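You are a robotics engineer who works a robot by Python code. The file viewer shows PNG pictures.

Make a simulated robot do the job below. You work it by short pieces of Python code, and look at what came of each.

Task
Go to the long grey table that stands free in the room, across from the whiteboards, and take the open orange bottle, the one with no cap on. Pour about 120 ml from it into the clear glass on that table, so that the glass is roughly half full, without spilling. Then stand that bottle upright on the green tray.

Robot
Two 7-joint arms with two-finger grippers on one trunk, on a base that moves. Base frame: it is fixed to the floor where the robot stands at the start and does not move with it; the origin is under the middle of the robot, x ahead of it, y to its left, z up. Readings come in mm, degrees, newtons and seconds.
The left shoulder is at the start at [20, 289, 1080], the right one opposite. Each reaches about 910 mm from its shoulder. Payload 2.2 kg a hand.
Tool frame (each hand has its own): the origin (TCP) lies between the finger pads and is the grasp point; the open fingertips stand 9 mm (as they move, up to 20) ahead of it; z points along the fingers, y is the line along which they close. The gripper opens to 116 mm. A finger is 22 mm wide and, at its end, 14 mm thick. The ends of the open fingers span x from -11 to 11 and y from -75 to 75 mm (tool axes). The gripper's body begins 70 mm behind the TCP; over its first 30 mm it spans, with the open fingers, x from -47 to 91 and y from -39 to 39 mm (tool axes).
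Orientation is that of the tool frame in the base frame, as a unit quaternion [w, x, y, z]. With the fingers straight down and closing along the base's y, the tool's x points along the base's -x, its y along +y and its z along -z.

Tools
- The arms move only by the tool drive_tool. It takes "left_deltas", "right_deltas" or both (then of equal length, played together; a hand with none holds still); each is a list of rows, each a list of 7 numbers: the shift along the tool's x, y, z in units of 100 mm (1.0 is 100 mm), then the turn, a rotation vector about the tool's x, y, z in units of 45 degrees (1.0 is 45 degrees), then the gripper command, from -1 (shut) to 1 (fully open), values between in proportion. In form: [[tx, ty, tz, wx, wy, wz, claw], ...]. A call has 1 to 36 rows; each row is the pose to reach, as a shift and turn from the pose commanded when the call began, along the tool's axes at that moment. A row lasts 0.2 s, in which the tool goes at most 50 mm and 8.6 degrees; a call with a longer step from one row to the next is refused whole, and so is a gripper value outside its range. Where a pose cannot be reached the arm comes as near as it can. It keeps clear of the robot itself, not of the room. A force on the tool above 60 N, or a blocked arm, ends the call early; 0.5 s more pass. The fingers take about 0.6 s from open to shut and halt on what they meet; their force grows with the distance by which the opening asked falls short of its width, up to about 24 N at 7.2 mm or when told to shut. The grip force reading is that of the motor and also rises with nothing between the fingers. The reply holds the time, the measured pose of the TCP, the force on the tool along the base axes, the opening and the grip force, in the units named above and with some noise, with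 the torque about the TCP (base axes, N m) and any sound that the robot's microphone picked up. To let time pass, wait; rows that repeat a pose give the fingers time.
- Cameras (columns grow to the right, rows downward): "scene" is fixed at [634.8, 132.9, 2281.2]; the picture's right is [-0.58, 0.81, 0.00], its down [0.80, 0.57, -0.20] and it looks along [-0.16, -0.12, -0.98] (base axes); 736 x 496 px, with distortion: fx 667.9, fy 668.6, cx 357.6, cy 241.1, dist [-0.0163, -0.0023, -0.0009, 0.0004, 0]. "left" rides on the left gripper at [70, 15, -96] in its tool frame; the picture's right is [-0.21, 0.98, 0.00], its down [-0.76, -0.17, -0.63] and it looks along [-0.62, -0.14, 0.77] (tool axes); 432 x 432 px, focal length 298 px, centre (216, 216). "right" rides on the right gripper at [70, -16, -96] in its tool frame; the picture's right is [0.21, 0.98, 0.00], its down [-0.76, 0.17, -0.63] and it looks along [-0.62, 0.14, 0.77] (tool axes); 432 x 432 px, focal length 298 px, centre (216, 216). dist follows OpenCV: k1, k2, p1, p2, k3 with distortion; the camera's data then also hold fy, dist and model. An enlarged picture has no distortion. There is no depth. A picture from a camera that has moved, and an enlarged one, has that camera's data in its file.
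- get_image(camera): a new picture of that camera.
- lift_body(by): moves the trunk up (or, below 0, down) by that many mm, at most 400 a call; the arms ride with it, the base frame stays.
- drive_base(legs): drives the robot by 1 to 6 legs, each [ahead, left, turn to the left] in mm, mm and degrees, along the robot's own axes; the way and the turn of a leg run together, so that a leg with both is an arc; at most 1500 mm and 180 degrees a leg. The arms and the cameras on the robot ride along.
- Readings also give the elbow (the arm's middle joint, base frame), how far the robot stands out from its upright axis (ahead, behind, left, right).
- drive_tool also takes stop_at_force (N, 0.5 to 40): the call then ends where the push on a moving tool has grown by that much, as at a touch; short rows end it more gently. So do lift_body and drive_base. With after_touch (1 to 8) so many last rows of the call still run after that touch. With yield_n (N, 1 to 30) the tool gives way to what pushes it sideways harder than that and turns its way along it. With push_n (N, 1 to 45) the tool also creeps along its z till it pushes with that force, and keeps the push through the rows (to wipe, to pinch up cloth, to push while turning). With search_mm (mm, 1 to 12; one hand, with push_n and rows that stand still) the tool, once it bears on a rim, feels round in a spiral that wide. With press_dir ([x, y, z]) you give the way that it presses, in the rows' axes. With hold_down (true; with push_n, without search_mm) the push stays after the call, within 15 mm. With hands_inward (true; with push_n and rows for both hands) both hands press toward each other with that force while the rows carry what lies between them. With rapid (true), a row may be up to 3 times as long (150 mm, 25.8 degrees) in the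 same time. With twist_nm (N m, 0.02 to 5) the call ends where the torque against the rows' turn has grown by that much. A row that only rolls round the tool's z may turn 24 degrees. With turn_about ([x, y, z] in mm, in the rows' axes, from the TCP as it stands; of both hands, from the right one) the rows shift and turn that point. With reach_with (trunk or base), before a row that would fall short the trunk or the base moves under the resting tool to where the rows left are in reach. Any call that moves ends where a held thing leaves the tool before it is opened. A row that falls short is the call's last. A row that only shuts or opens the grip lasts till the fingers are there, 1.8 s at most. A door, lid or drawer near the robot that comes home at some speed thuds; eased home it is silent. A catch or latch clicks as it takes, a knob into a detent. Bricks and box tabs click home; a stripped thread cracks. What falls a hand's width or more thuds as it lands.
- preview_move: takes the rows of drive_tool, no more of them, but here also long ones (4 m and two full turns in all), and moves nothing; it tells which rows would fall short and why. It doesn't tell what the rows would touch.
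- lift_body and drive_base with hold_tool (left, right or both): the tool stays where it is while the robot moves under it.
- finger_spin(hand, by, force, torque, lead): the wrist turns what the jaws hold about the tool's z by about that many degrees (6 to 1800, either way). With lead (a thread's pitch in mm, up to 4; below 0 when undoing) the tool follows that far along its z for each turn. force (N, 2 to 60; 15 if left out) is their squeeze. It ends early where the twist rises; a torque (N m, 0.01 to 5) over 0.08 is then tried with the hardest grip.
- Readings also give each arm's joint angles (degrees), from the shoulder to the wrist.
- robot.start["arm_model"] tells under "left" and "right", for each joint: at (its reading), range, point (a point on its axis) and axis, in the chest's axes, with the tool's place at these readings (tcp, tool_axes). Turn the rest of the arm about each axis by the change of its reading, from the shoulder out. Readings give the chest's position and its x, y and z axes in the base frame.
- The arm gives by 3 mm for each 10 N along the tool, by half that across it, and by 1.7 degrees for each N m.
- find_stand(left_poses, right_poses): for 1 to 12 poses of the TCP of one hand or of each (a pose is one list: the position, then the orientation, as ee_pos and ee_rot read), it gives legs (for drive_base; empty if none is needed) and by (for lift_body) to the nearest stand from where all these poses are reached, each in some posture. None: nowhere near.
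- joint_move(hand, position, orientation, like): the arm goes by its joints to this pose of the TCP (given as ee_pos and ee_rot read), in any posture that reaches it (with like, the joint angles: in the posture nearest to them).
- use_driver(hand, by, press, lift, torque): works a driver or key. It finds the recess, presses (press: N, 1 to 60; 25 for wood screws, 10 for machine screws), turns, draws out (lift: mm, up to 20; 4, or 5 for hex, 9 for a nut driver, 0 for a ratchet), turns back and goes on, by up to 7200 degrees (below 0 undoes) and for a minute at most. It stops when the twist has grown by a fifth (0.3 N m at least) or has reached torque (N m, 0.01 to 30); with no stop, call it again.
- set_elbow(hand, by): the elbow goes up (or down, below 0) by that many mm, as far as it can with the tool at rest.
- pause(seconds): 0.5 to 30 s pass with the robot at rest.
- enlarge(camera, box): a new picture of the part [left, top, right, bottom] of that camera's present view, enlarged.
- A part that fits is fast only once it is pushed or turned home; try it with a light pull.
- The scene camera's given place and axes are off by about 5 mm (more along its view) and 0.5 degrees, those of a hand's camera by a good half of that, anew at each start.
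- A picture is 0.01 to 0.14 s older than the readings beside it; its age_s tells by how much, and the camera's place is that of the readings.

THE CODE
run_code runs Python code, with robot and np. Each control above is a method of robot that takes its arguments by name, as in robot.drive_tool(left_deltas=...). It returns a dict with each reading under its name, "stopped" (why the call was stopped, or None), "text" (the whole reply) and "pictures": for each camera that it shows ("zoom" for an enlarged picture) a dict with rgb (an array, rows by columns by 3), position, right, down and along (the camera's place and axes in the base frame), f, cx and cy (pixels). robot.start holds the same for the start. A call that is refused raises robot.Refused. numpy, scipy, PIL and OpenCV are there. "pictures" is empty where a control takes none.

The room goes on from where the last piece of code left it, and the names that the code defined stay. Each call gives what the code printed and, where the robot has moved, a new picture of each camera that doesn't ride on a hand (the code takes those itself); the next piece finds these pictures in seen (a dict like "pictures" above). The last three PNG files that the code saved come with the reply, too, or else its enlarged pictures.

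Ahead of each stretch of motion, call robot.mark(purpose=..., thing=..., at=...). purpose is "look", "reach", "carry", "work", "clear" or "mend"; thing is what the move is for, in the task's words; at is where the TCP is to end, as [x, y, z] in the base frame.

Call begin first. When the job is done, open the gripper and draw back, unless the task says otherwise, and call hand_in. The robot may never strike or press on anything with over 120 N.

Request:
begin()

```text
The code runs in /workdir/runs/start0.
time_s: 0.0
left_ee_pos: [511.5, 366.6, 1154.1]
left_ee_rot: [-0.001, 0.0, 1.0, -0.001]
left_wrist_force: [1.0, -0.6, 0.3]
left_wrist_torque: [0.03, 0.02, -0.02]
left_finger_gap: 114.2
left_grip_force: 0.1
left_joint angles: [159.9, 4.8, -6.3, 82.3, -2.4, -77.0, -7.0]
left_elbow: [172.8, 323.4, 1408.5]
right_ee_pos: [388.4, -95.6, 1156.4]
right_ee_rot: [-0.001, 0.0, 1.0, -0.001]
right_wrist_force: [0.5, 0.2, -0.5]
right_wrist_torque: [-0.02, -0.03, 0.01]
right_finger_gap: 114.3
right_grip_force: 0.0
right_joint angles: [170.0, 1.2, 32.7, 99.2, -6.8, -73.0, 34.1]
right_elbow: [110.1, -280.0, 1433.5]
trunk travel left (down, up): [-223.0, 267.0]
robot x, y, heading: [-0.2, -0.2, -0.0]
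stands out: [557.0, 295.0, 442.0, 356.0]
chest position: [3.7, 0.9, 1077.9]
chest axes: [[1.0, 0.0, -0.0032], [0.0, 1.0, -0.0011], [0.0032, 0.0011, 1.0]]
at 0 s; pictures: scene
```

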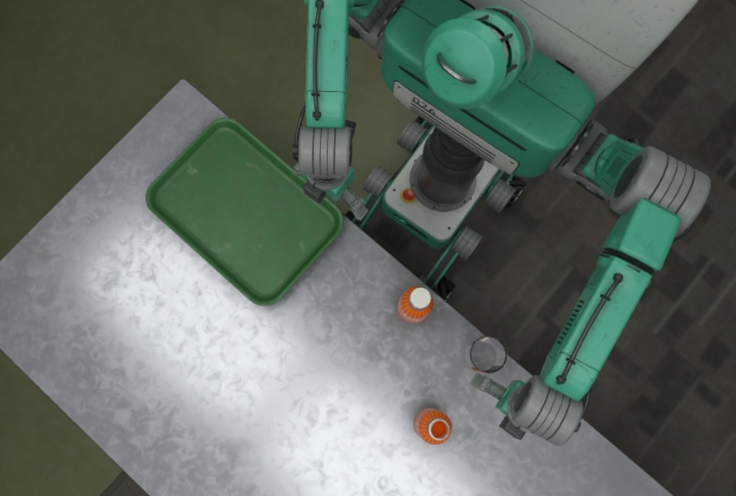

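```python
from PIL import Image
import json
print(robot.start.keys())
print(robot.start['text'])
print(robot.start['arm_model'])
def save(p,name):
    Image.fromarray(np.asarray(p['rgb']).astype(np.uint8)).save(name)
S=robot.get_image(camera='scene')['pictures']['scene']
print({k:v for k,v in S.items() if k!='rgb'})
L=robot.get_image(camera='left')['pictures']['left']; save(L,'left0.png')
R=robot.get_image(camera='right')['pictures']['right']; save(R,'right0.png')
print({k:v for k,v in L.items() if k!='rgb'})
print({k:v for k,v in R.items() if k!='rgb'})
Z=robot.enlarge(camera='scene',box=[370,270,550,450])['pictures']['zoom']; save(Z,'z0.png')
print({k:v for k,v in Z.items() if k!='rgb'}, Z['rgb'].shape)
```

```text
dict_keys(['stopped', 'text', 'time_s', 'left_ee_pos', 'left_ee_rot', 'left_wrist_force', 'left_wrist_torque', 'left_finger_gap', 'left_grip_force', 'left_joint angles', 'left_elbow', 'right_ee_pos', 'right_ee_rot', 'right_wrist_force', 'right_wrist_torque', 'right_finger_gap', 'right_grip_force', 'right_joint angles', 'right_elbow', 'trunk travel left (down, up)', 'robot x, y, heading', 'stands out', 'chest position', 'chest axes', 'pictures', 'arm_model'])
time_s: 0.0
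left_ee_pos: [511.5, 366.6, 1154.1]
left_ee_rot: [-0.001, 0.0, 1.0, -0.001]
left_wrist_force: [1.0, -0.6, 0.3]
left_wrist_torque: [0.03, 0.02, -0.02]
left_finger_gap: 114.2
left_grip_force: 0.1
left_joint angles: [159.9, 4.8, -6.3, 82.3, -2.4, -77.0, -7.0]
left_elbow: [172.8, 323.4, 1408.5]
right_ee_pos: [388.4, -95.6, 1156.4]
right_ee_rot: [-0.001, 0.0, 1.0, -0.001]
right_wrist_force: [0.5, 0.2, -0.5]
right_wrist_torque: [-0.02, -0.03, 0.01]
right_finger_gap: 114.3
right_grip_force: 0.0
right_joint angles: [170.0, 1.2, 32.7, 99.2, -6.8, -73.0, 34.1]
right_elbow: [110.1, -280.0, 1433.5]
trunk travel left (down, up): [-223.0, 267.0]
robot x, y, heading: [-0.2, -0.2, -0.0]
stands out: [557.0, 295.0, 442.0, 356.0]
chest position: [3.7, 0.9, 1077.9]
chest axes: [[1.0, 0.0, -0.0032], [0.0, 1.0, -0.0011], [0.0032, 0.0011, 1.0]]
{'left': {'at': [159.88, 4.83, -6.3, 82.31, -2.4, -77.03, -7.04], 'range': [[-66.0, 170.0], [-23.0, 147.0], [-147.0, 147.0], [2.0, 144.0], [-164.0, 164.0], [-115.0, 115.0], [-172.0, 172.0]], 'point': [[16.5, 214.4, 1.3], [16.5, 287.3, 1.4], [53.6, 296.4, 103.7], [169.3, 321.1, 331.6], [280.1, 336.1, 338.5], [501.3, 363.4, 288.5], [501.6, 363.5, 233.5]], 'axis': [[0.0, -1.0, -0.0011], [-0.9401, -0.0004, 0.341], [-0.3398, -0.0832, -0.9368], [-0.1316, 0.9905, -0.0402], [-0.9683, -0.1198, 0.219], [0.1226, -0.9925, -0.0007], [-0.0055, -0.0014, 1.0]], 'slides': [False, False, False, False, False, False, False], 'tcp': [502.4, 363.7, 80.9], 'tool_axes': [[-1.0, 0.0, -0.0055], [0.0, 1.0, 0.0014], [0.0055, 0.0014, -1.0]]}, 'right': {'at': [170.02, 1.24, 32.67, 99.24, -6.76, -72.98, 34.08], 'range': [[-66.0, 170.0], [-23.0, 147.0], [-147.0, 147.0], [2.0, 144.0], [-164.0, 164.0], [-115.0, 115.0], [-172.0, 172.0]], 'point': [[16.5, -216.9, 0.8], [16.5, -289.8, 0.8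], [35.1, -292.3, 108.3], [104.4, -281.2, 355.3], [199.1, -221.5, 354.1], [380.4, -99.0, 288.4], [380.7, -98.9, 233.4]], 'axis': [[0.0, -1.0, -0.0011], [0.9854, 0.0002, -0.1701], [0.17, -0.0228, 0.9852], [-0.5288, 0.8415, 0.1107], [0.7934, 0.5365, -0.2876], [0.5606, -0.8281, 0.0019], [0.0055, 0.0014, -1.0]], 'slides': [False, False, False, False, False, False, False], 'tcp': [381.6, -98.7, 80.8], 'tool_axes': [[-1.0, -0.0003, -0.0055], [-0.0003, 1.0, 0.0014], [0.0055, 0.0014, -1.0]]}}
{'position': array([ 634.8,  132.9, 2281.2]), 'right': array([-0.583 ,  0.8125,  0.    ]), 'down': array([ 0.7957,  0.5709, -0.2025]), 'along': array([-0.1645, -0.1181, -0.9793]), 'f': 667.9, 'cx': 357.6, 'cy': 241.1, 'fy': 668.6, 'dist': array([-0.0163, -0.0023, -0.0009,  0.0004,  0.    ]), 'model': 'radial', 'age_s': 0.034}
{'position': array([ 441. ,  381.5, 1250.2]), 'right': array([ 0.2154,  0.9765, -0.0018]), 'down': array([ 0.7577, -0.1661,  0.6311]), 'along': array([ 0.616 , -0.1373, -0.7756]), 'f': 298.1, 'cx': 216.0, 'cy': 216.0, 'age_s': 0.026}
{'position': array([ 319. , -110.6, 1252.1]), 'right': array([-2.148e-01,  9.766e-01, -8.000e-04]), 'down': array([0.7564, 0.1668, 0.6326]), 'along': array([ 0.6179,  0.1352, -0.7745]), 'f': 298.1, 'cx': 216.0, 'cy': 216.0, 'age_s': 0.038}
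{'position': array([ 634.8,  132.9, 2281.2]), 'right': array([-0.583 ,  0.8125,  0.    ]), 'down': array([ 0.7957,  0.5709, -0.2025]), 'along': array([-0.1645, -0.1181, -0.9793]), 'f': 1845.5, 'cx': 84.1, 'cy': -79.8, 'age_s': 0.034} (499, 736, 3)
at 0 s; pictures: left0.png, right0.png, z0.png
```

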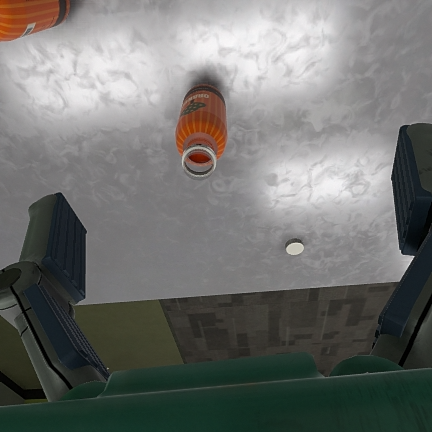

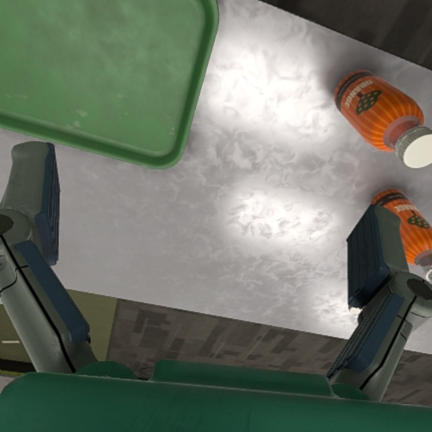

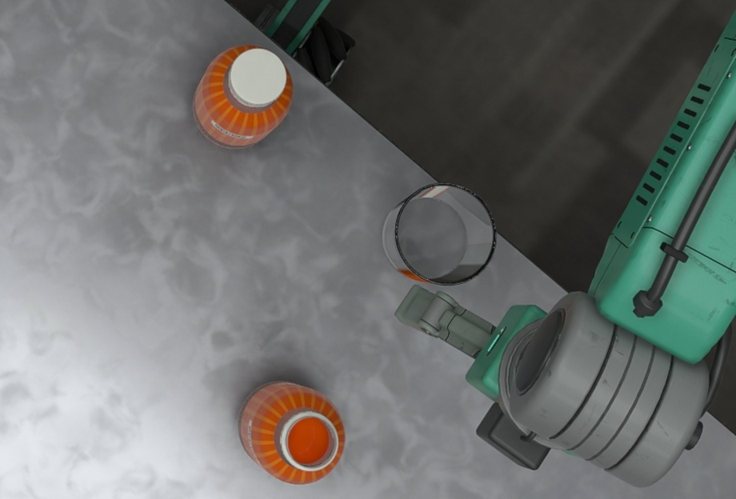

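```python
def zoom(cam,box,name):
    Z=robot.enlarge(camera=cam,box=box)['pictures']['zoom']; save(Z,name)
    print(name,{k:v for k,v in Z.items() if k!='rgb'}, Z['rgb'].shape)
    return Z
Zb=zoom('scene',[385,395,481,460],'zb.png')
Zg=zoom('scene',[440,322,536,387],'zg.png')
ZLb=zoom('left',[145,70,265,190],'zlb.png')
```

```text
zb.png {'position': array([ 634.8,  132.9, 2281.2]), 'right': array([-0.583 ,  0.8125,  0.    ]), 'down': array([ 0.7957,  0.5709, -0.2025]), 'along': array([-0.1645, -0.1181, -0.9793]), 'f': 5101.1, 'cx': -209.3, 'cy': -1176.2, 'age_s': 0.034} (499, 736, 3)
zg.png {'position': array([ 634.8,  132.9, 2281.2]), 'right': array([-0.583 ,  0.8125,  0.    ]), 'down': array([ 0.7957,  0.5709, -0.2025]), 'along': array([-0.1645, -0.1181, -0.9793]), 'f': 5105.0, 'cx': -630.3, 'cy': -618.1, 'age_s': 0.034} (499, 736, 3)
zlb.png {'position': array([ 441. ,  381.5, 1250.2]), 'right': array([ 0.2154,  0.9765, -0.0018]), 'down': array([ 0.7577, -0.1661,  0.6311]), 'along': array([ 0.616 , -0.1373, -0.7756]), 'f': 1073.1, 'cx': 255.6, 'cy': 525.6, 'age_s': 0.026} (432, 432, 3)
at 0 s; pictures: zb.png, zg.png, zlb.png
```

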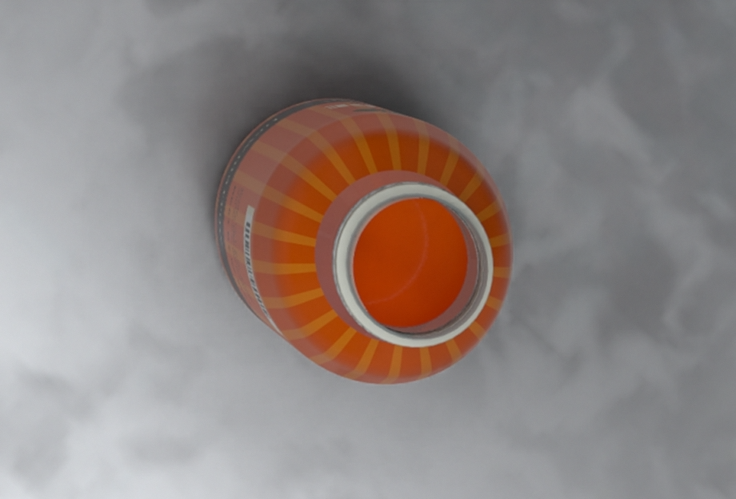

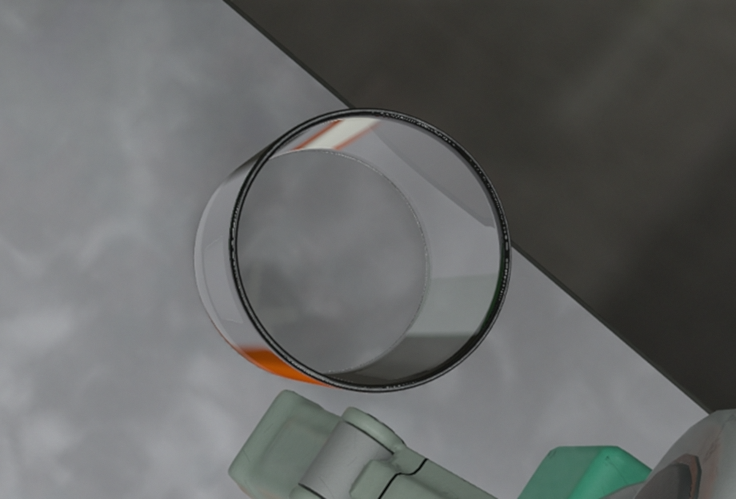

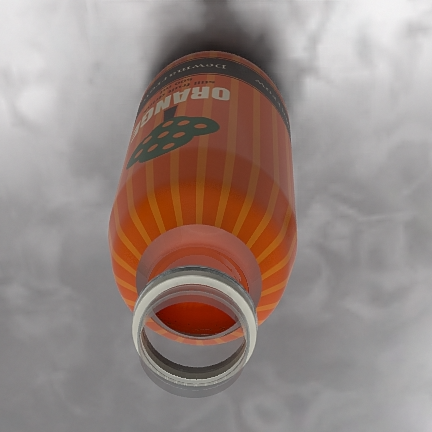

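```python
import cv2
from scipy.spatial.transform import Rotation as Rot
def ray(p,u,v):
    x=(u-p['cx'])/p['f']; y=(v-p['cy'])/p.get('fy',p['f'])
    if 'dist' in p:
        K=np.array([[p['f'],0,p['cx']],[0,p['fy'],p['cy']],[0,0,1]])
        x,y=cv2.undistortPoints(np.array([[[u,v]]],float),K,np.array(p['dist'],float))[0,0]
    d=np.array(p['right'])*x+np.array(p['down'])*y+np.array(p['along'])
    return np.array(p['position'],float),d/np.linalg.norm(d)
def proj(p,X):
    X=np.atleast_2d(X)-np.array(p['position'])
    z=X@np.array(p['along']); x=X@np.array(p['right'])/z; y=X@np.array(p['down'])/z
    if 'dist' in p:
        k1,k2,p1,p2,k3=p['dist']; r2=x*x+y*y; g=1+k1*r2+k2*r2*r2
        x,y=x*g+2*p1*x*y+p2*(r2+2*x*x), y*g+p1*(r2+2*y*y)+2*p2*x*y
    return np.stack([x*p['f']+p['cx'],y*p.get('fy',p['f'])+p['cy']],-1)
def tri(*rs):
    A=np.zeros((3,3));b=np.zeros(3)
    for o,d in rs:
        M=np.eye(3)-np.outer(d,d);A+=M;b+=M@o
    X=np.linalg.solve(A,b)
    return X,[round(float(np.linalg.norm(np.cross(X-o,d))),1) for o,d in rs]
def onz(p,u,v,z):
    o,d=ray(p,u,v); return o+d*(z-o[2])/d[2]
np.set_printoptions(precision=1,suppress=True)
print('mouth',tri(ray(Zb,420,266),ray(ZLb,195,346)))
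print('collar',tri(ray(Zb,413,264),ray(ZLb,195,328)))
print('cap other',tri(ray(Z,258,77),ray(R,419,151)))
ZR1=zoom('right',[320,60,432,180],'zr1.png')
ZR2=zoom('right',[100,80,230,190],'zr2.png')
Zt=zoom('scene',[120,100,370,320],'zt.png')
```

```text
mouth (array([619.4, 320.6, 921.3]), [0.7, 0.7])
collar (array([619.7, 320.3, 908.2]), [1.1, 1.1])
cap other (array([426.7, 144.7, 943.3]), [4.9, 4.9])
zr1.png {'position': array([ 319. , -110.6, 1252.1]), 'right': array([-0.2,  1. , -0. ]), 'down': array([0.8, 0.2, 0.6]), 'along': array([ 0.6,  0.1, -0.8]), 'f': 1073.1, 'cx': -345.6, 'cy': 561.6, 'age_s': 0.038} (432, 432, 3)
zr2.png {'position': array([ 319. , -110.6, 1252.1]), 'right': array([-0.2,  1. , -0. ]), 'down': array([0.8, 0.2, 0.6]), 'along': array([ 0.6,  0.1, -0.8]), 'f': 990.6, 'cx': 385.5, 'cy': 485.2, 'age_s': 0.038} (432, 432, 3)
zt.png {'position': array([ 634.8,  132.9, 2281.2]), 'right': array([-0.6,  0.8,  0. ]), 'down': array([ 0.8,  0.6, -0.2]), 'along': array([-0.2, -0.1, -1. ]), 'f': 1513.1, 'cx': 623.7, 'cy': 319.8, 'age_s': 0.034} (499, 736, 3)
at 0 s; pictures: zr1.png, zr2.png, zt.png
```

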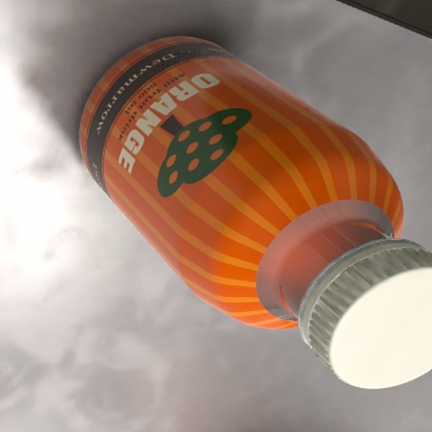

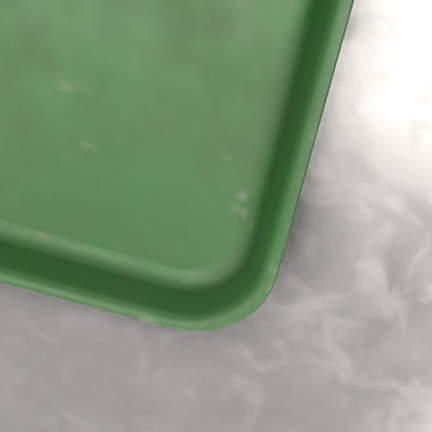

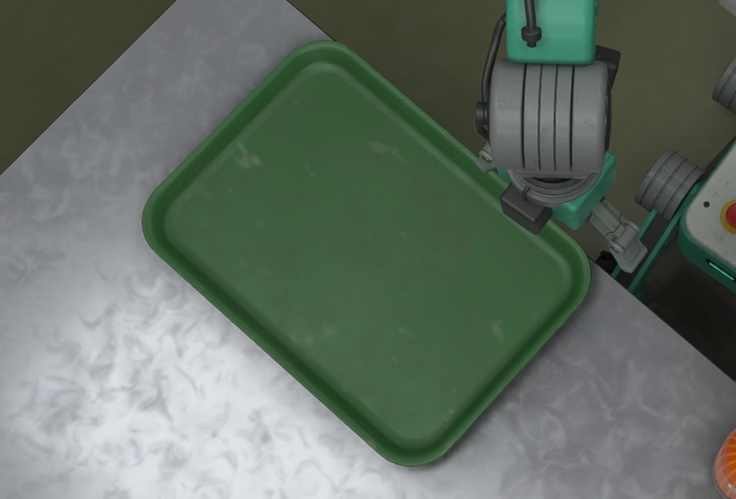

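```python
np.set_printoptions(precision=3,suppress=True)
for a,b in [((240,208),(445,420)),((68,87),(403,331)),((86,146),(368,361))]:
    print(tri(ray(ZR2,*a),ray(Zt,*b)))
def plane(p,a,b):
    o,d1=ray(p,*a);_,d2=ray(p,*b);n=np.cross(d1,d2);n/=np.linalg.norm(n);return n,n@o
for z in [720,740,750,760,780]:
    print(z,'near',onz(Zg,224,0,z),onz(Zg,708,412,z),onz(Zt,288,0,z),'R',onz(ZR1,330,0,z),onz(ZR1,431,40,z),onz(R,263,0,z))
    print('   far',onz(S,0,348,z),onz(S,148,495,z),'L',onz(L,159,299,z),onz(L,395,282,z),'R',onz(R,118,299,z),onz(R,340,338,z))
Zl2=zoom('left',[0,0,100,60],'zl2.png')
ZR3=zoom('right',[345,170,432,300],'zr3.png')
ZR4=zoom('right',[0,0,230,180],'zr4.png')
```

```text
(array([ 566.635, -143.356,  715.129]), [1.8, 1.8])
(array([ 517.565, -237.52 ,  718.398]), [0.1, 0.1])
(array([ 562.625, -245.094,  686.127]), [10.2, 10.2])
720 near [377.06  268.195 720.   ] [394.876 454.423 720.   ] [ 295.839 -565.639  720.   ] R [360.762 208.232 720.   ] [365.59  263.389 720.   ] [334.516 -37.964 720.   ]
   far [1063.49  -582.789  720.   ] [1112.531  -98.225  720.   ] L [1135.902   54.058  720.   ] [1201.062  724.685  720.   ] R [1118.899 -234.629  720.   ] [1183.371  518.2    720.   ]
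740 near [380.362 266.461 740.   ] [397.949 450.304 740.   ] [ 300.182 -556.69   740.   ] R [359.192 196.248 740.   ] [363.839 249.332 740.   ] [333.933 -40.694 740.   ]
   far [1057.998 -573.621  740.   ] [1106.411  -95.264  740.   ] L [1109.689   66.409  740.   ] [1172.391  711.739  740.   ] R [1088.834 -229.967  740.   ] [1150.882  494.566  740.   ]
750 near [382.013 265.595 750.   ] [399.486 448.245 750.   ] [ 302.353 -552.216  750.   ] R [358.407 190.256 750.   ] [362.963 242.304 750.   ] [333.641 -42.059 750.   ]
   far [1055.252 -569.036  750.   ] [1103.351  -93.784  750.   ] L [1096.582   72.585  750.   ] [1158.056  705.266  750.   ] R [1073.801 -227.636  750.   ] [1134.638  482.748  750.   ]
760 near [383.664 264.728 760.   ] [401.023 446.186 760.   ] [ 304.524 -547.741  760.   ] R [357.622 184.264 760.   ] [362.087 235.275 760.   ] [333.35  -43.424 760.   ]
   far [1052.507 -564.452  760.   ] [1100.291  -92.304  760.   ] L [1083.476   78.761  760.   ] [1143.72   698.794  760.   ] R [1058.768 -225.305  760.   ] [1118.393  470.931  760.   ]
780 near [386.965 262.995 780.   ] [404.096 442.067 780.   ] [ 308.866 -538.793  780.   ] R [356.053 172.28  780.   ] [360.336 221.218 780.   ] [332.766 -46.155 780.   ]
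   far [1047.015 -555.284  780.   ] [1094.171  -89.343  780.   ] L [1057.263   91.113  780.   ] [1115.05   685.848  780.   ] R [1028.702 -220.644  780.   ] [1085.904  447.296  780.   ]
zl2.png {'position': array([ 441. ,  381.5, 1250.2]), 'right': array([ 0.215,  0.977, -0.002]), 'down': array([ 0.758, -0.166,  0.631]), 'along': array([ 0.616, -0.137, -0.776]), 'f': 1287.7, 'cx': 933.1, 'cy': 933.1, 'age_s': 0.026} (432, 432, 3)
zr3.png {'position': array([ 319. , -110.6, 1252.1]), 'right': array([-0.215,  0.977, -0.001]), 'down': array([0.756, 0.167, 0.633]), 'along': array([ 0.618,  0.135, -0.774]), 'f': 990.6, 'cx': -285.8, 'cy': 152.9, 'age_s': 0.038} (432, 432, 3)
zr4.png {'position': array([ 319. , -110.6, 1252.1]), 'right': array([-0.215,  0.977, -0.001]), 'down': array([0.756, 0.167, 0.633]), 'along': array([ 0.618,  0.135, -0.774]), 'f': 559.9, 'cx': 405.7, 'cy': 405.7, 'age_s': 0.038} (432, 432, 3)
at 0 s; pictures: zl2.png, zr3.png, zr4.png
```

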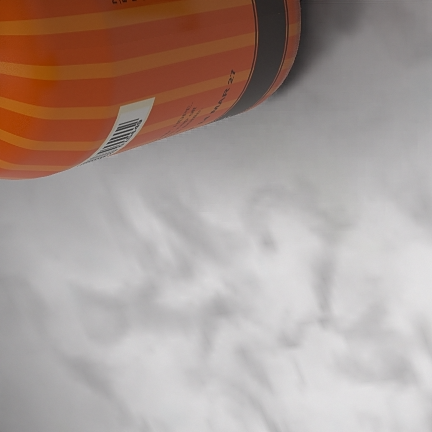

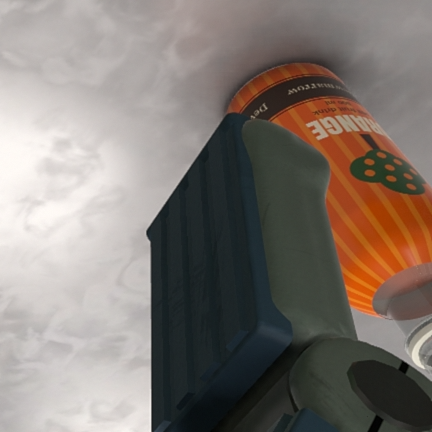

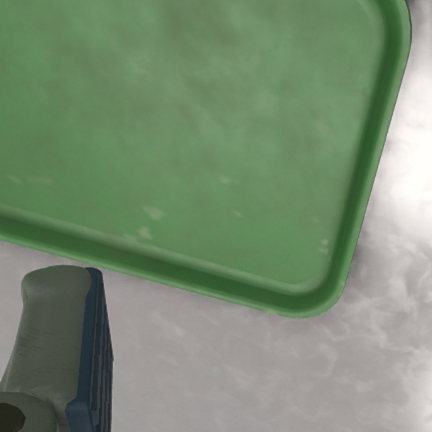

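```python
def ortho(p,z,x0=330,x1=1150,y0=-500,y1=750,s=1.0):
    xs=np.arange(x0,x1,s);ys=np.arange(y0,y1,s)
    Y,X=np.meshgrid(ys,xs)
    P=np.stack([X.ravel(),Y.ravel(),np.full(X.size,z)],-1)
    uv=proj(p,P).reshape(X.shape+(2,)).astype(np.float32)
    im=cv2.remap(np.asarray(p['rgb']).astype(np.uint8),uv[...,0]-0.5,uv[...,1]-0.5,cv2.INTER_LINEAR)
    h,w=p['rgb'].shape[:2]
    m=(uv[...,0]>1)&(uv[...,0]<w-1)&(uv[...,1]>1)&(uv[...,1]<h-1)
    return im,m
def tiles(cam,boxes):
    return [robot.enlarge(camera=cam,box=b)['pictures']['zoom'] for b in boxes]
TL=tiles('left',[[x,y,x+150,y+150] for x in (0,141,282) for y in (0,141)])
TR=tiles('right',[[x,y,x+150,y+150] for x in (0,141,282) for y in (0,141)])
TS=tiles('scene',[[x,y,x+250,y+170] for x in (0,220,440) for y in (100,220,326)])
def mosaic(T,z):
    out=None
    for p in T:
        im,m=ortho(p,z)
        if out is None: out=np.zeros_like(im)
        out[m]=im[m]
    return out
OL,OR,OS=[mosaic(T,735) for T in (TL,TR,TS)]
for n,o in zip('LRS',(OL,OR,OS)): Image.fromarray(o).save(f'o{n}.png')
```

```text
at 0 s; pictures: oL.png, oR.png, oS.png
```

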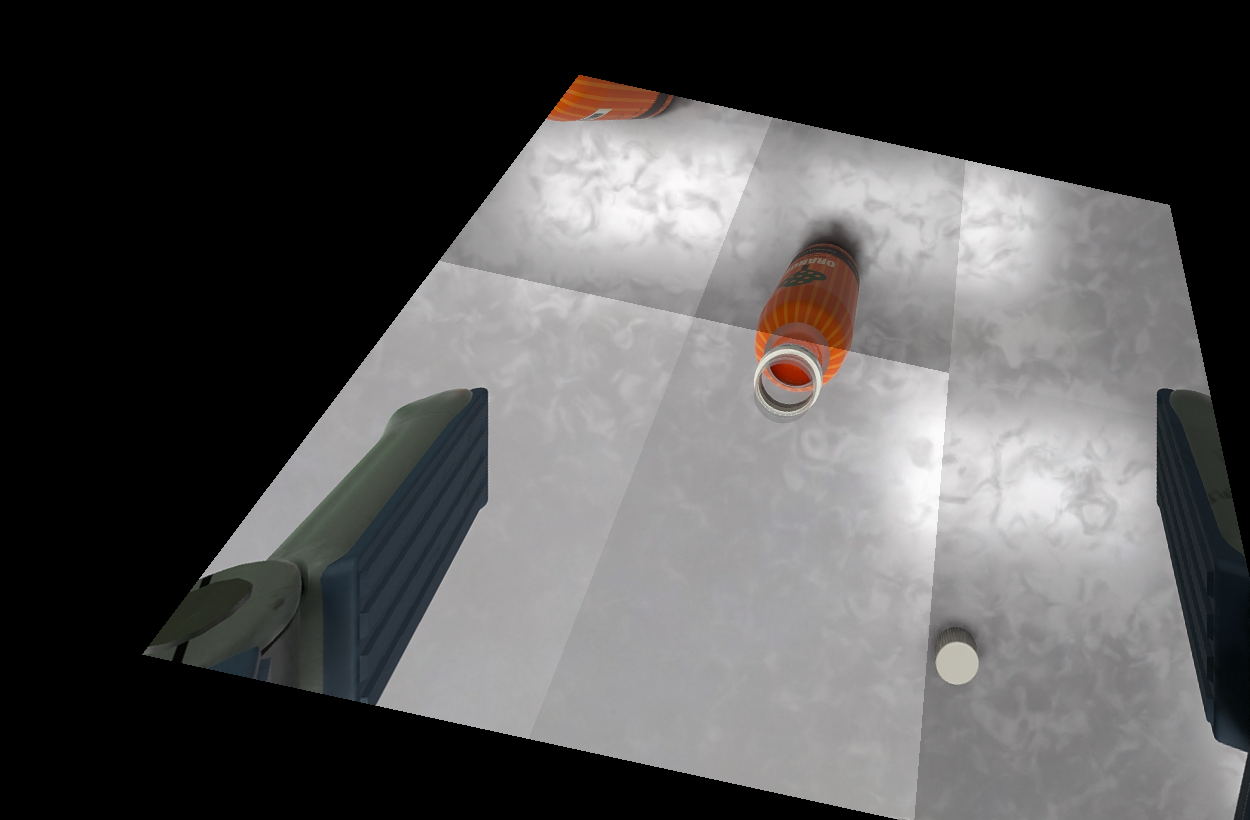

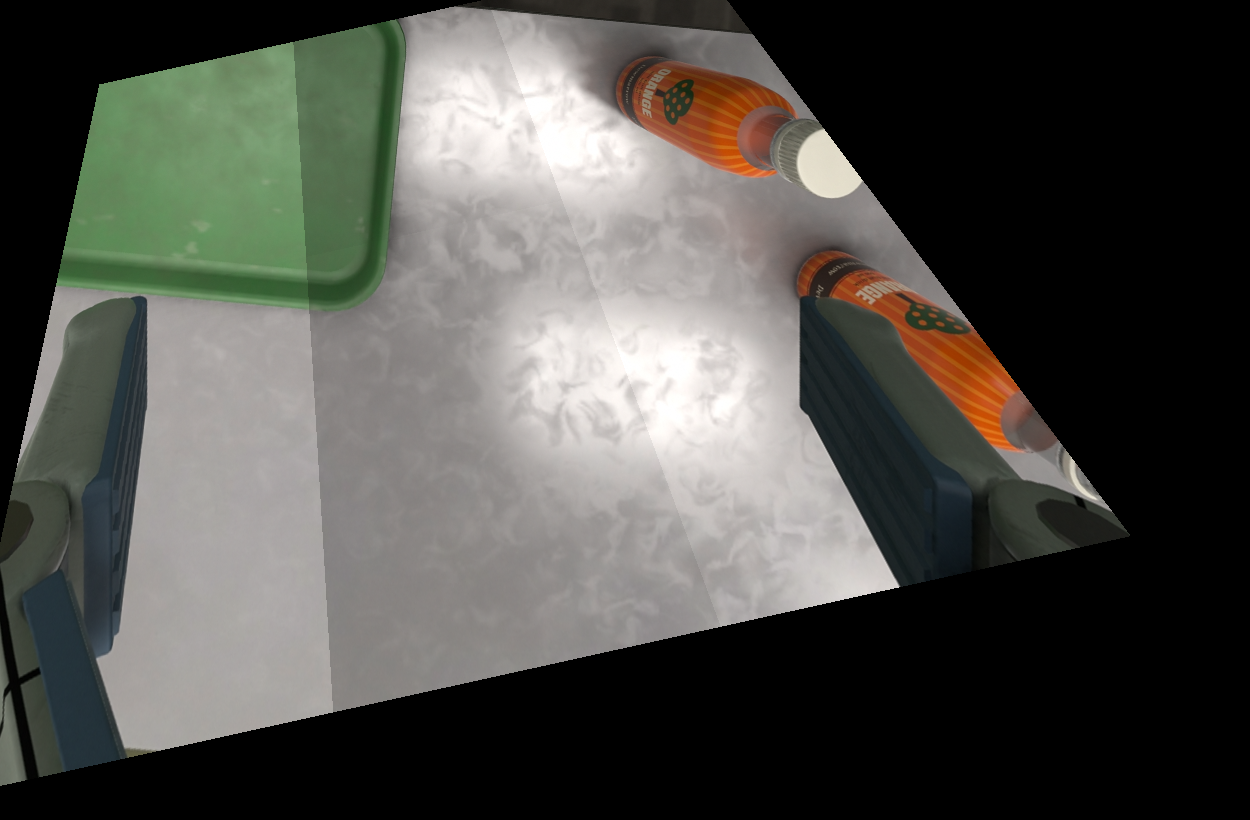

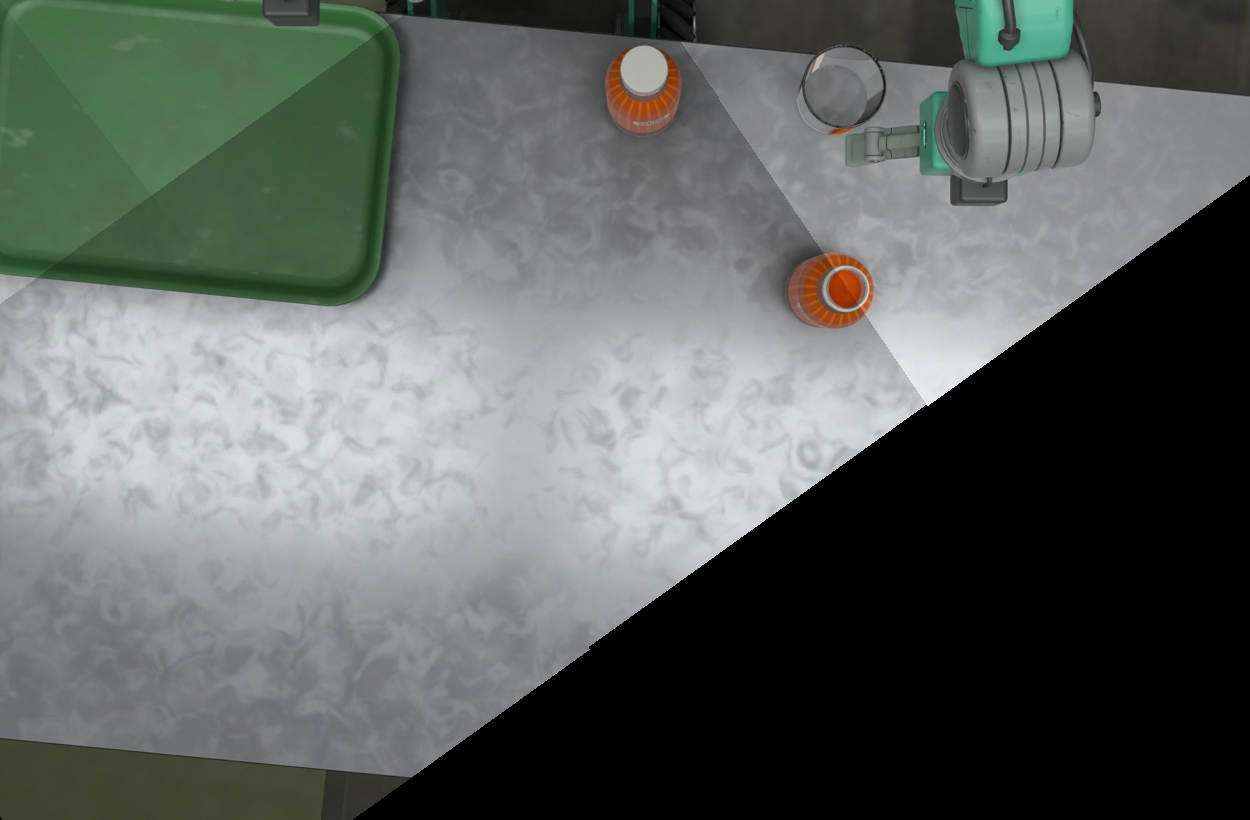

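```python
from scipy.optimize import least_squares
def hp(o):
    g=cv2.cvtColor(o,cv2.COLOR_RGB2GRAY).astype(np.float32)
    return cv2.GaussianBlur(g,(0,0),1.5)-cv2.GaussianBlur(g,(0,0),7)
def okmask(o):
    o=o.astype(int); return ((o.max(2)-o.min(2))<22)&(o.mean(2)>95)
def match(A,B,w=24,sr=22,step=25,x0=330,y0=-500):
    a,b=hp(A),hp(B);ma,mb=okmask(A),okmask(B);res=[]
    for i in range(w+sr,A.shape[0]-w-sr,step):
        for j in range(w+sr,A.shape[1]-w-sr,step):
            if ma[i-w-8:i+w+8,j-w-8:j+w+8].mean()<0.995 or mb[i-w-8:i+w+8,j-w-8:j+w+8].mean()<0.995: continue
            t=a[i-w:i+w+1,j-w:j+w+1];s=b[i-w-sr:i+w+sr+1,j-w-sr:j+w+sr+1]
            c=np.abs(cv2.matchTemplate(s,t,cv2.TM_CCOEFF_NORMED))
            k=np.unravel_index(c.argmax(),c.shape)
            if c.max()>0.72 and 0<k[0]<2*sr and 0<k[1]<2*sr:
                f=lambda l,m,r:0.5*(l-r)/(l-2*m+r)
                di=k[0]-sr+f(*c[k[0]-1:k[0]+2,k[1]]);dj=k[1]-sr+f(*c[k[0],k[1]-1:k[1]+2])
                res.append((i+x0,j+y0,i+x0+di,j+y0+dj,c.max()))
    return np.array(res)
M={('L','S'):match(OL,OS),('R','S'):match(OR,OS),('L','R'):match(OL,OR)}
cams={'L':L,'R':R,'S':S}
for k,m in M.items(): print(k,len(m),np.median(m[:,2:4]-m[:,:2],0))
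def corr(c,P,par,z):
    i='LRS'.index(c);o=np.array(cams[c]['position'])
    d=np.c_[P,np.full(len(P),735.)]-o
    d=Rot.from_rotvec(np.radians(par[6*i:6*i+3])).apply(d);o=o+par[6*i+3:6*i+6]
    return (o+d*((z-o[2])/d[:,2:3]))[:,:2]
sig=np.array([.17,.17,.17,1.7,1.7,2]*2+[.3,.3,.3,3,3,6])
def resid(par):
    r=[par[:18]/sig]
    for (a,b),m in M.items():
        e=(corr(a,m[:,:2],par,par[18])-corr(b,m[:,2:4],par,par[18])).ravel()/0.7
        r.append(np.sign(e)*np.sqrt(np.log1p(e*e)))
    return np.concatenate(r)
so=least_squares(resid,np.r_[np.zeros(18),735.])
print(so.x[:18].reshape(3,6),so.x[18]); C=np.linalg.inv(so.jac.T@so.jac);print(np.sqrt(np.diag(C)))
print(np.median(np.abs(so.fun[18:])))
BA=so.x.copy()
```

```text
('L', 'S') 87 [13.117 -1.039]
('R', 'S') 222 [ 7.208 -4.134]
('L', 'R') 84 [5.067 5.551]
[[-0.032  0.019  0.102  2.968 -2.66  -1.919]
 [ 0.062 -0.106  0.07  -2.422  1.855  1.022]
 [ 0.07   0.54   0.222 -1.699  2.507  8.086]] 746.1995974955769
[0.056 0.05  0.105 1.274 1.473 1.431 0.03  0.033 0.104 1.291 1.474 1.43
 0.09  0.104 0.104 2.5   2.317 3.977 2.53 ]
0.21919324216387992
at 0 s; pictures: none, as the robot has not moved
```

```python
ZT=746.5
def fix(p,c):
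    i='LRS'.index(c);q=dict(p);Rr=Rot.from_rotvec(np.radians(BA[6*i:6*i+3]))
    for k in('right','down','along'): q[k]=Rr.apply(np.array(p[k]))
    q['position']=np.array(p['position'])+BA[6*i+3:6*i+6];return q
cZb,cZg,cZ,cZt,cS=[fix(p,'S') for p in (Zb,Zg,Z,Zt,S)]
cZLb=fix(ZLb,'L');cZR1=fix(ZR1,'R');cZR3=fix(ZR3,'R');cZl2=fix(Zl2,'L')
print('mouth',tri(ray(cZb,420,266),ray(cZLb,195,346)))
print('collar',tri(ray(cZb,413,264),ray(cZLb,195,328)))
print('cap other',tri(ray(cZ,258,77),ray(cZR1,399,327)))
def up(p,k=2,box=None):
    q=dict(p);im=np.asarray(p['rgb']).astype(np.uint8)
    if box is not None:
        im=im[box[1]:box[3],box[0]:box[2]];q['cx']=p['cx']-box[0];q['cy']=p['cy']-box[1]
    q['rgb']=cv2.resize(im,None,fx=k,fy=k,interpolation=cv2.INTER_CUBIC)
    q['f']=p['f']*k;q['cx']=q['cx']*k;q['cy']=q['cy']*k
    if 'fy' in q:q['fy']=q['fy']*k
    return q
ZLm=fix(zoom('left',[170,125,230,185],'t.png'),'L')
save(up(ZLm),'a.png');save(up(cZLb),'b.png');save(up(cZR1),'c.png')
```

```text
mouth (array([605.158, 322.86 , 950.051]), [0.5, 0.5])
collar (array([605.397, 322.533, 938.074]), [0.1, 0.1])
cap other (array([416.485, 145.732, 954.475]), [0.3, 0.3])
t.png {'position': array([ 441. ,  381.5, 1250.2]), 'right': array([ 0.215,  0.977, -0.002]), 'down': array([ 0.758, -0.166,  0.631]), 'along': array([ 0.616, -0.137, -0.776]), 'f': 2146.2, 'cx': 331.2, 'cy': 655.2, 'age_s': 0.026} (432, 432, 3)
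at 0 s; pictures: a.png, b.png, c.png
```

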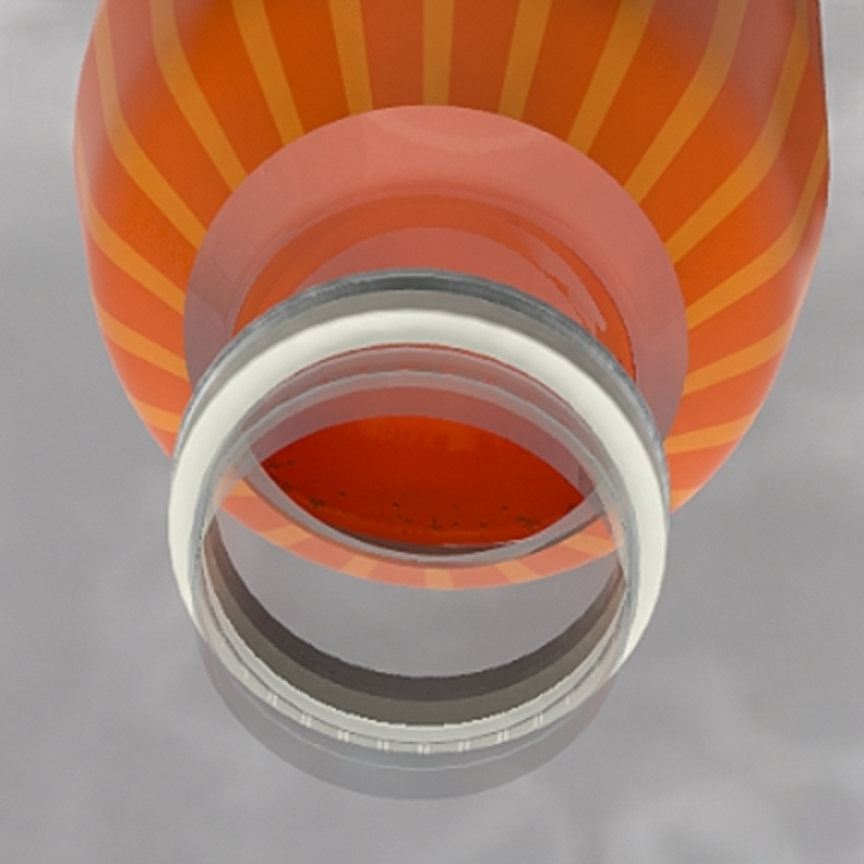

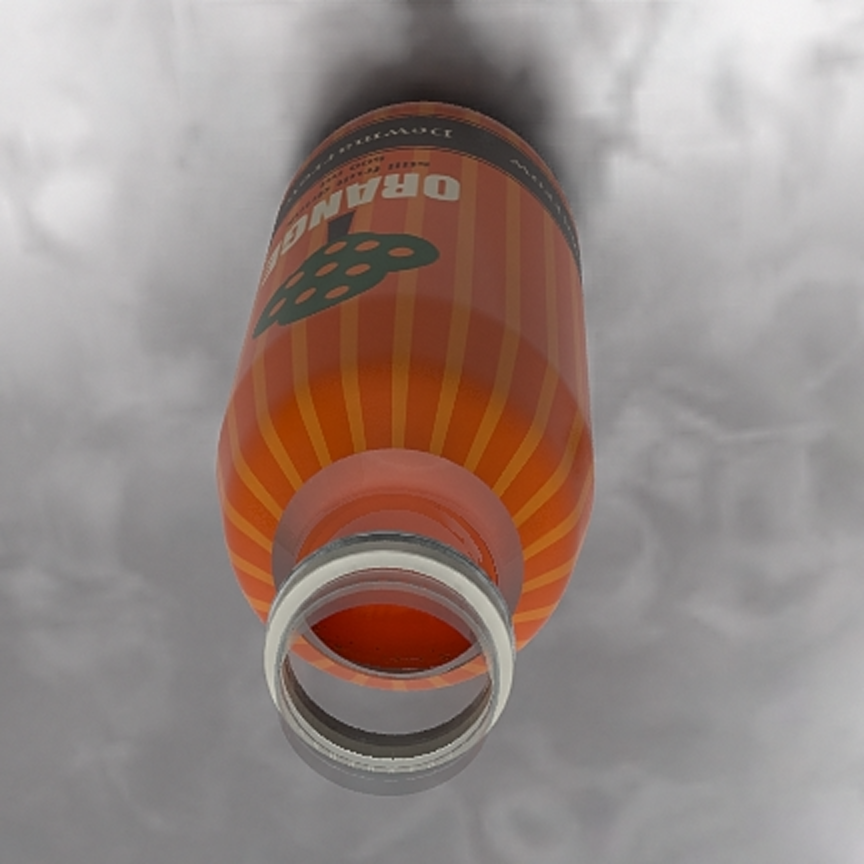

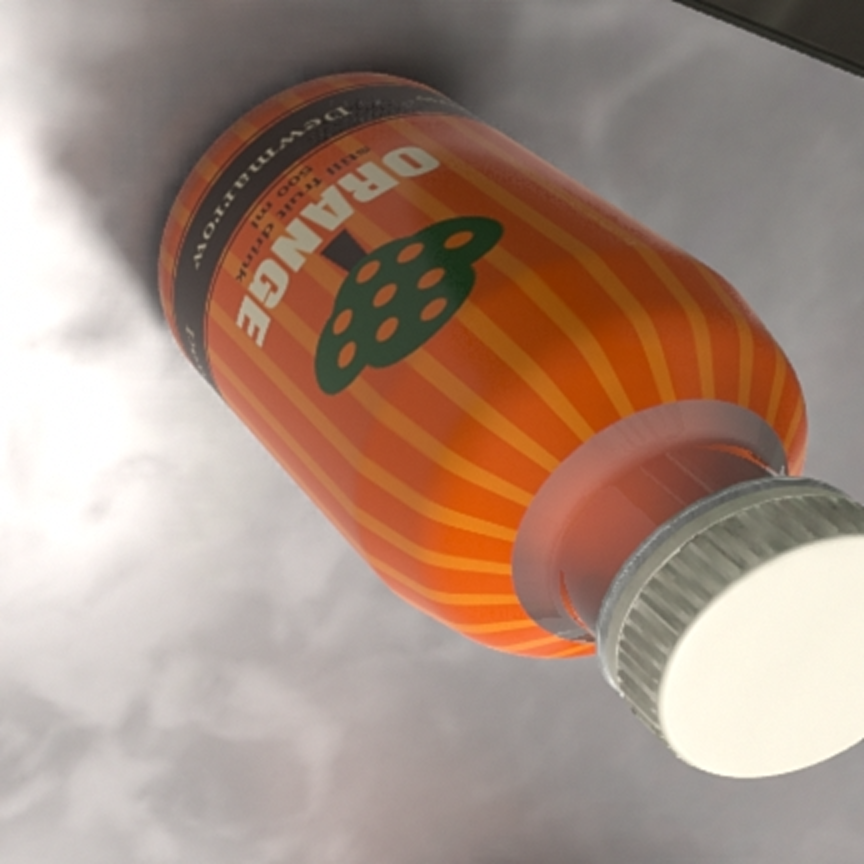

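```python
def circ(c,r,z,n=120):
    t=np.linspace(0,2*np.pi,n);return np.c_[c[0]+r*np.cos(t),c[1]+r*np.sin(t),np.full(n,z)]
def draw(p,curves,name=None,col=(0,255,255)):
    im=np.ascontiguousarray(np.asarray(p['rgb']).astype(np.uint8)).copy()
    for cv in curves:
        uv=proj(p,cv)-0.5
        cv2.polylines(im,[np.round(uv*16).astype(np.int32)],False,col,1,cv2.LINE_AA,4)
    if name: Image.fromarray(im).save(name)
    return im
def fitc(p,pts,z):
    P=np.array([onz(p,u,v,z)[:2] for u,v in pts])
    s=least_squares(lambda a:np.linalg.norm(P-a[:2],axis=1)-a[2],np.r_[P.mean(0),20]);return s.x,np.abs(s.fun).max()
A=up(ZLm)
for z in (945,950,955): print('top',z,fitc(A,[(420,799),(300,768),(222,692),(196,600),(540,765),(612,690),(635,590)],z))
for z in (900,905,910,915): print('sleeve top',z,fitc(A,[(435,105),(300,138),(215,215),(184,320),(570,140),(650,215),(688,320)],z),fitc(cZb,[(316,255),(335,198),(400,170),(335,312),(440,181)],z))
for z in (935,940): print('ring',z,fitc(A,[(168,520),(420,308),(668,530),(250,368),(590,370),(420,752)],z),fitc(cZb,[(333,264),(412,182),(493,265),(412,347)],z))
for z in (820,830,840,850,860): print('glass rim',z,fitc(cZg,[(229,250),(370,107),(511,250),(372,392),(270,150),(470,150),(470,351),(271,350)],z))
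for z in (746,750,755,760): print('glass bottom',z,fitc(cZg,[(193,260),(205,210),(228,175),(205,310),(235,348),(290,378)],z),fitc(cZg,[(429,260),(320,149),(395,180),(400,337),(325,374),(280,154)],z))
B0=np.array([605.3,322.7])
prof=[(3,31),(8,32.5),(60,32.5),(115,32.5),(135,31),(160,22),(168,18),(205,17.5)]
draw(up(cZLb),[circ(B0,r,ZT+h) for h,r in prof],'a.png')
draw(up(cZR1),[circ([416.5,145.7],r,ZT+h) for h,r in prof],'b.png')
draw(cZb,[circ(B0,r,ZT+h) for h,r in prof],'c.png');
```

```text
top 945 (array([609.748, 321.406,  17.645]), np.float64(0.2308015636723333))
top 950 (array([607.015, 322.353,  17.354]), np.float64(0.22699648433502162))
top 955 (array([604.282, 323.3  ,  17.063]), np.float64(0.22319140503688573))
sleeve top 900 (array([608.784, 321.593,  22.379]), np.float64(0.17259194115007048)) (array([605.072, 323.804,  22.204]), np.float64(0.19739259602404857))
sleeve top 905 (array([606.418, 322.415,  22.057]), np.float64(0.1701141717437089)) (array([605.173, 323.126,  22.124]), np.float64(0.19668218609056964))
sleeve top 910 (array([604.052, 323.237,  21.736]), np.float64(0.16763640231588184)) (array([605.274, 322.448,  22.044]), np.float64(0.19597177588696368))
sleeve top 915 (array([601.685, 324.059,  21.415]), np.float64(0.16515863285950516)) (array([605.374, 321.77 ,  21.964]), np.float64(0.1952613657620894))
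ring 935 (array([608.747, 321.72 ,  20.463]), np.float64(0.3326023062068977)) (array([605.314, 322.871,  20.453]), np.float64(0.059682161297462955))
ring 940 (array([606.117, 322.632,  20.137]), np.float64(0.3272939341810499)) (array([605.416, 322.179,  20.377]), np.float64(0.059461815813630636))
glass rim 820 (array([409.949, 336.842,  40.03 ]), np.float64(0.8768082530837802))
glass rim 830 (array([411.468, 335.471,  39.758]), np.float64(0.8708406740287629))
glass rim 840 (array([412.987, 334.101,  39.486]), np.float64(0.8648730947510188))
glass rim 850 (array([414.506, 332.73 ,  39.213]), np.float64(0.8589055146841744))
glass rim 860 (array([416.025, 331.359,  38.941]), np.float64(0.8529379355022115))
glass bottom 746 (array([412.398, 334.508,  34.748]), np.float64(0.3061983510177342)) (array([410.498, 336.224,  33.081]), np.float64(0.5076325794932615))
glass bottom 750 (array([412.97 , 333.992,  34.658]), np.float64(0.3054047241714173)) (array([411.075, 335.703,  32.995]), np.float64(0.5063168608238229))
glass bottom 755 (array([413.686, 333.347,  34.545]), np.float64(0.30441269072142063)) (array([411.796, 335.053,  32.888]), np.float64(0.5046722126831327))
glass bottom 760 (array([414.401, 332.701,  34.432]), np.float64(0.3034206570909248)) (array([412.517, 334.402,  32.781]), np.float64(0.5030275645663238))
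at 0 s; pictures: a.png, b.png, c.png
```

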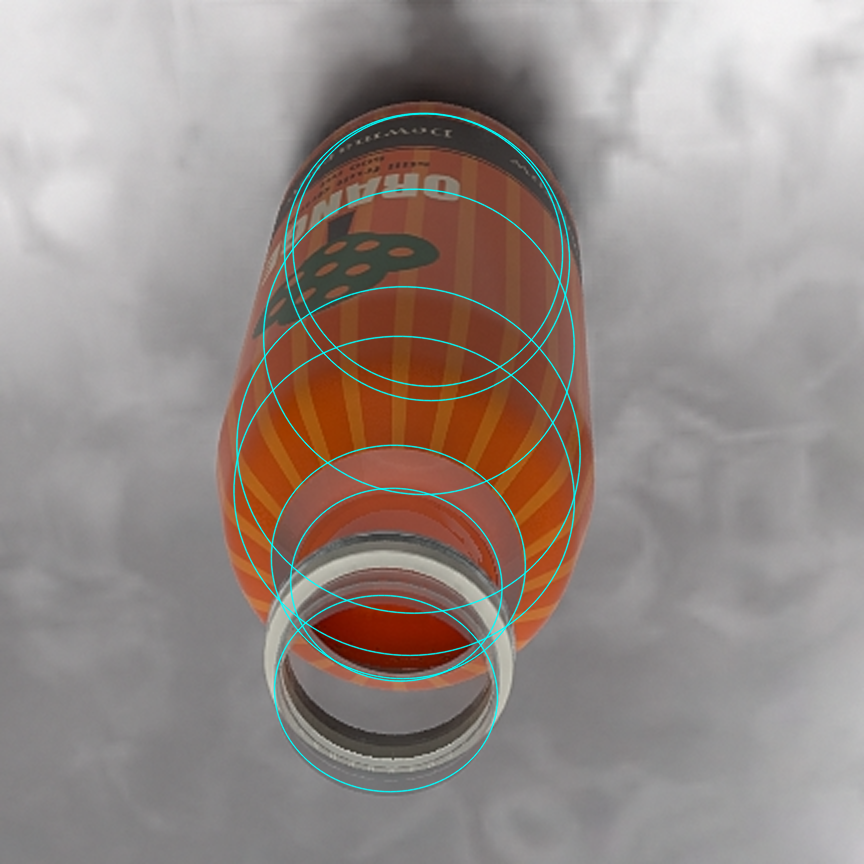

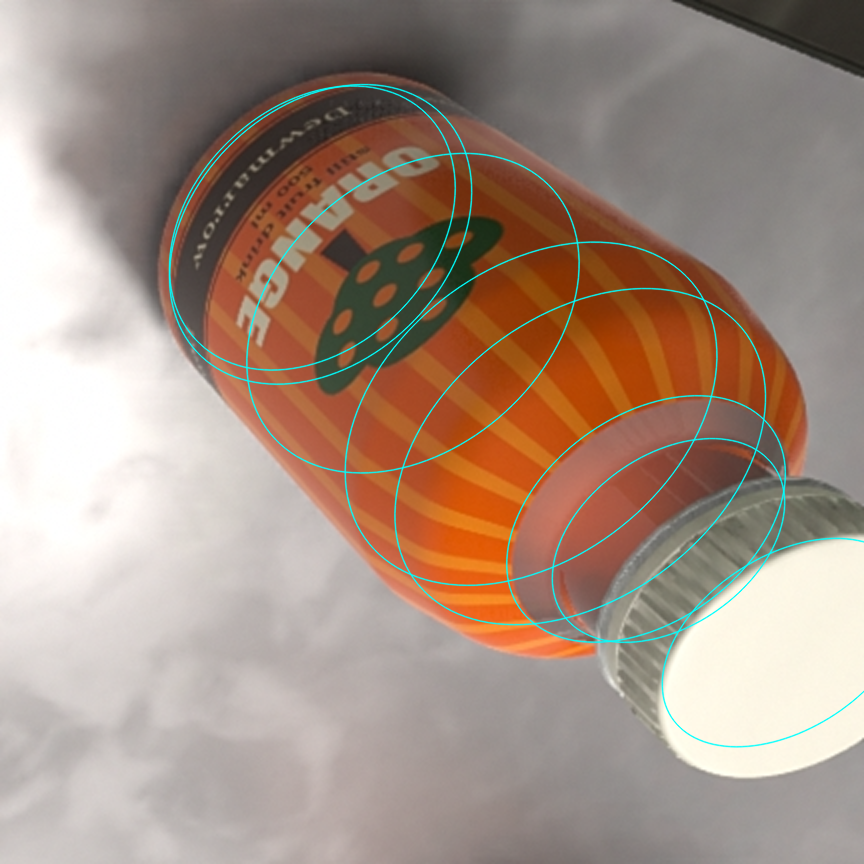

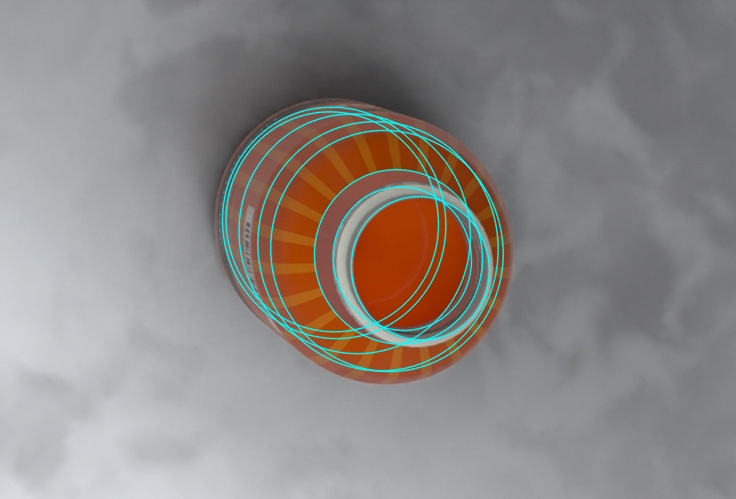

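```python
r=robot.get_image(camera='left');print(r.keys());print(r['text'])
Zm=fix(zoom('left',[178,140,222,170],'t.png'),'L')
U=up(Zm);im=U['rgb'].astype(float)
im=np.clip((im-np.array([90,0,0]))*np.array([2.5,3.5,2]),0,255).astype(np.uint8);Image.fromarray(im).save('a.png')
prof=[(2,33),(7,35.3),(30,35.3),(60,35.3),(90,35.3),(120,35.3),(130,34.3),(140,31.8),(150,27.5),(161,22)]
draw(up(cZLb),[circ(B0,r,ZT+h) for h,r in prof],'b.png')
draw(up(cZR1),[circ([416.5,145.7],r,ZT+h) for h,r in prof],'c.png')
for uv in [(450,527),(320,503),(525,522),(275,470),(420,430)]:
    print(uv,[(h,round(float(np.linalg.norm(onz(A,*uv,ZT+h)[:2]-B0)),1)) for h in (100,110,120,130,140,150)])
```

```text
dict_keys(['stopped', 'text', 'taken', 'pictures'])
taken
t.png {'position': array([ 441. ,  381.5, 1250.2]), 'right': array([ 0.215,  0.977, -0.002]), 'down': array([ 0.758, -0.166,  0.631]), 'along': array([ 0.616, -0.137, -0.776]), 'f': 2926.6, 'cx': 373.1, 'cy': 814.9, 'age_s': 0.026} (432, 432, 3)
(450, 527) [(100, 51.2), (110, 45.7), (120, 40.2), (130, 34.7), (140, 29.2), (150, 23.7)]
(320, 503) [(100, 51.0), (110, 45.6), (120, 40.2), (130, 34.8), (140, 29.5), (150, 24.3)]
(525, 522) [(100, 50.8), (110, 45.4), (120, 40.0), (130, 34.6), (140, 29.3), (150, 24.1)]
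(275, 470) [(100, 49.2), (110, 43.9), (120, 38.7), (130, 33.6), (140, 28.6), (150, 23.8)]
(420, 430) [(100, 40.3), (110, 35.0), (120, 29.8), (130, 24.5), (140, 19.3), (150, 14.0)]
at 0 s; pictures: a.png, b.png, c.png
```

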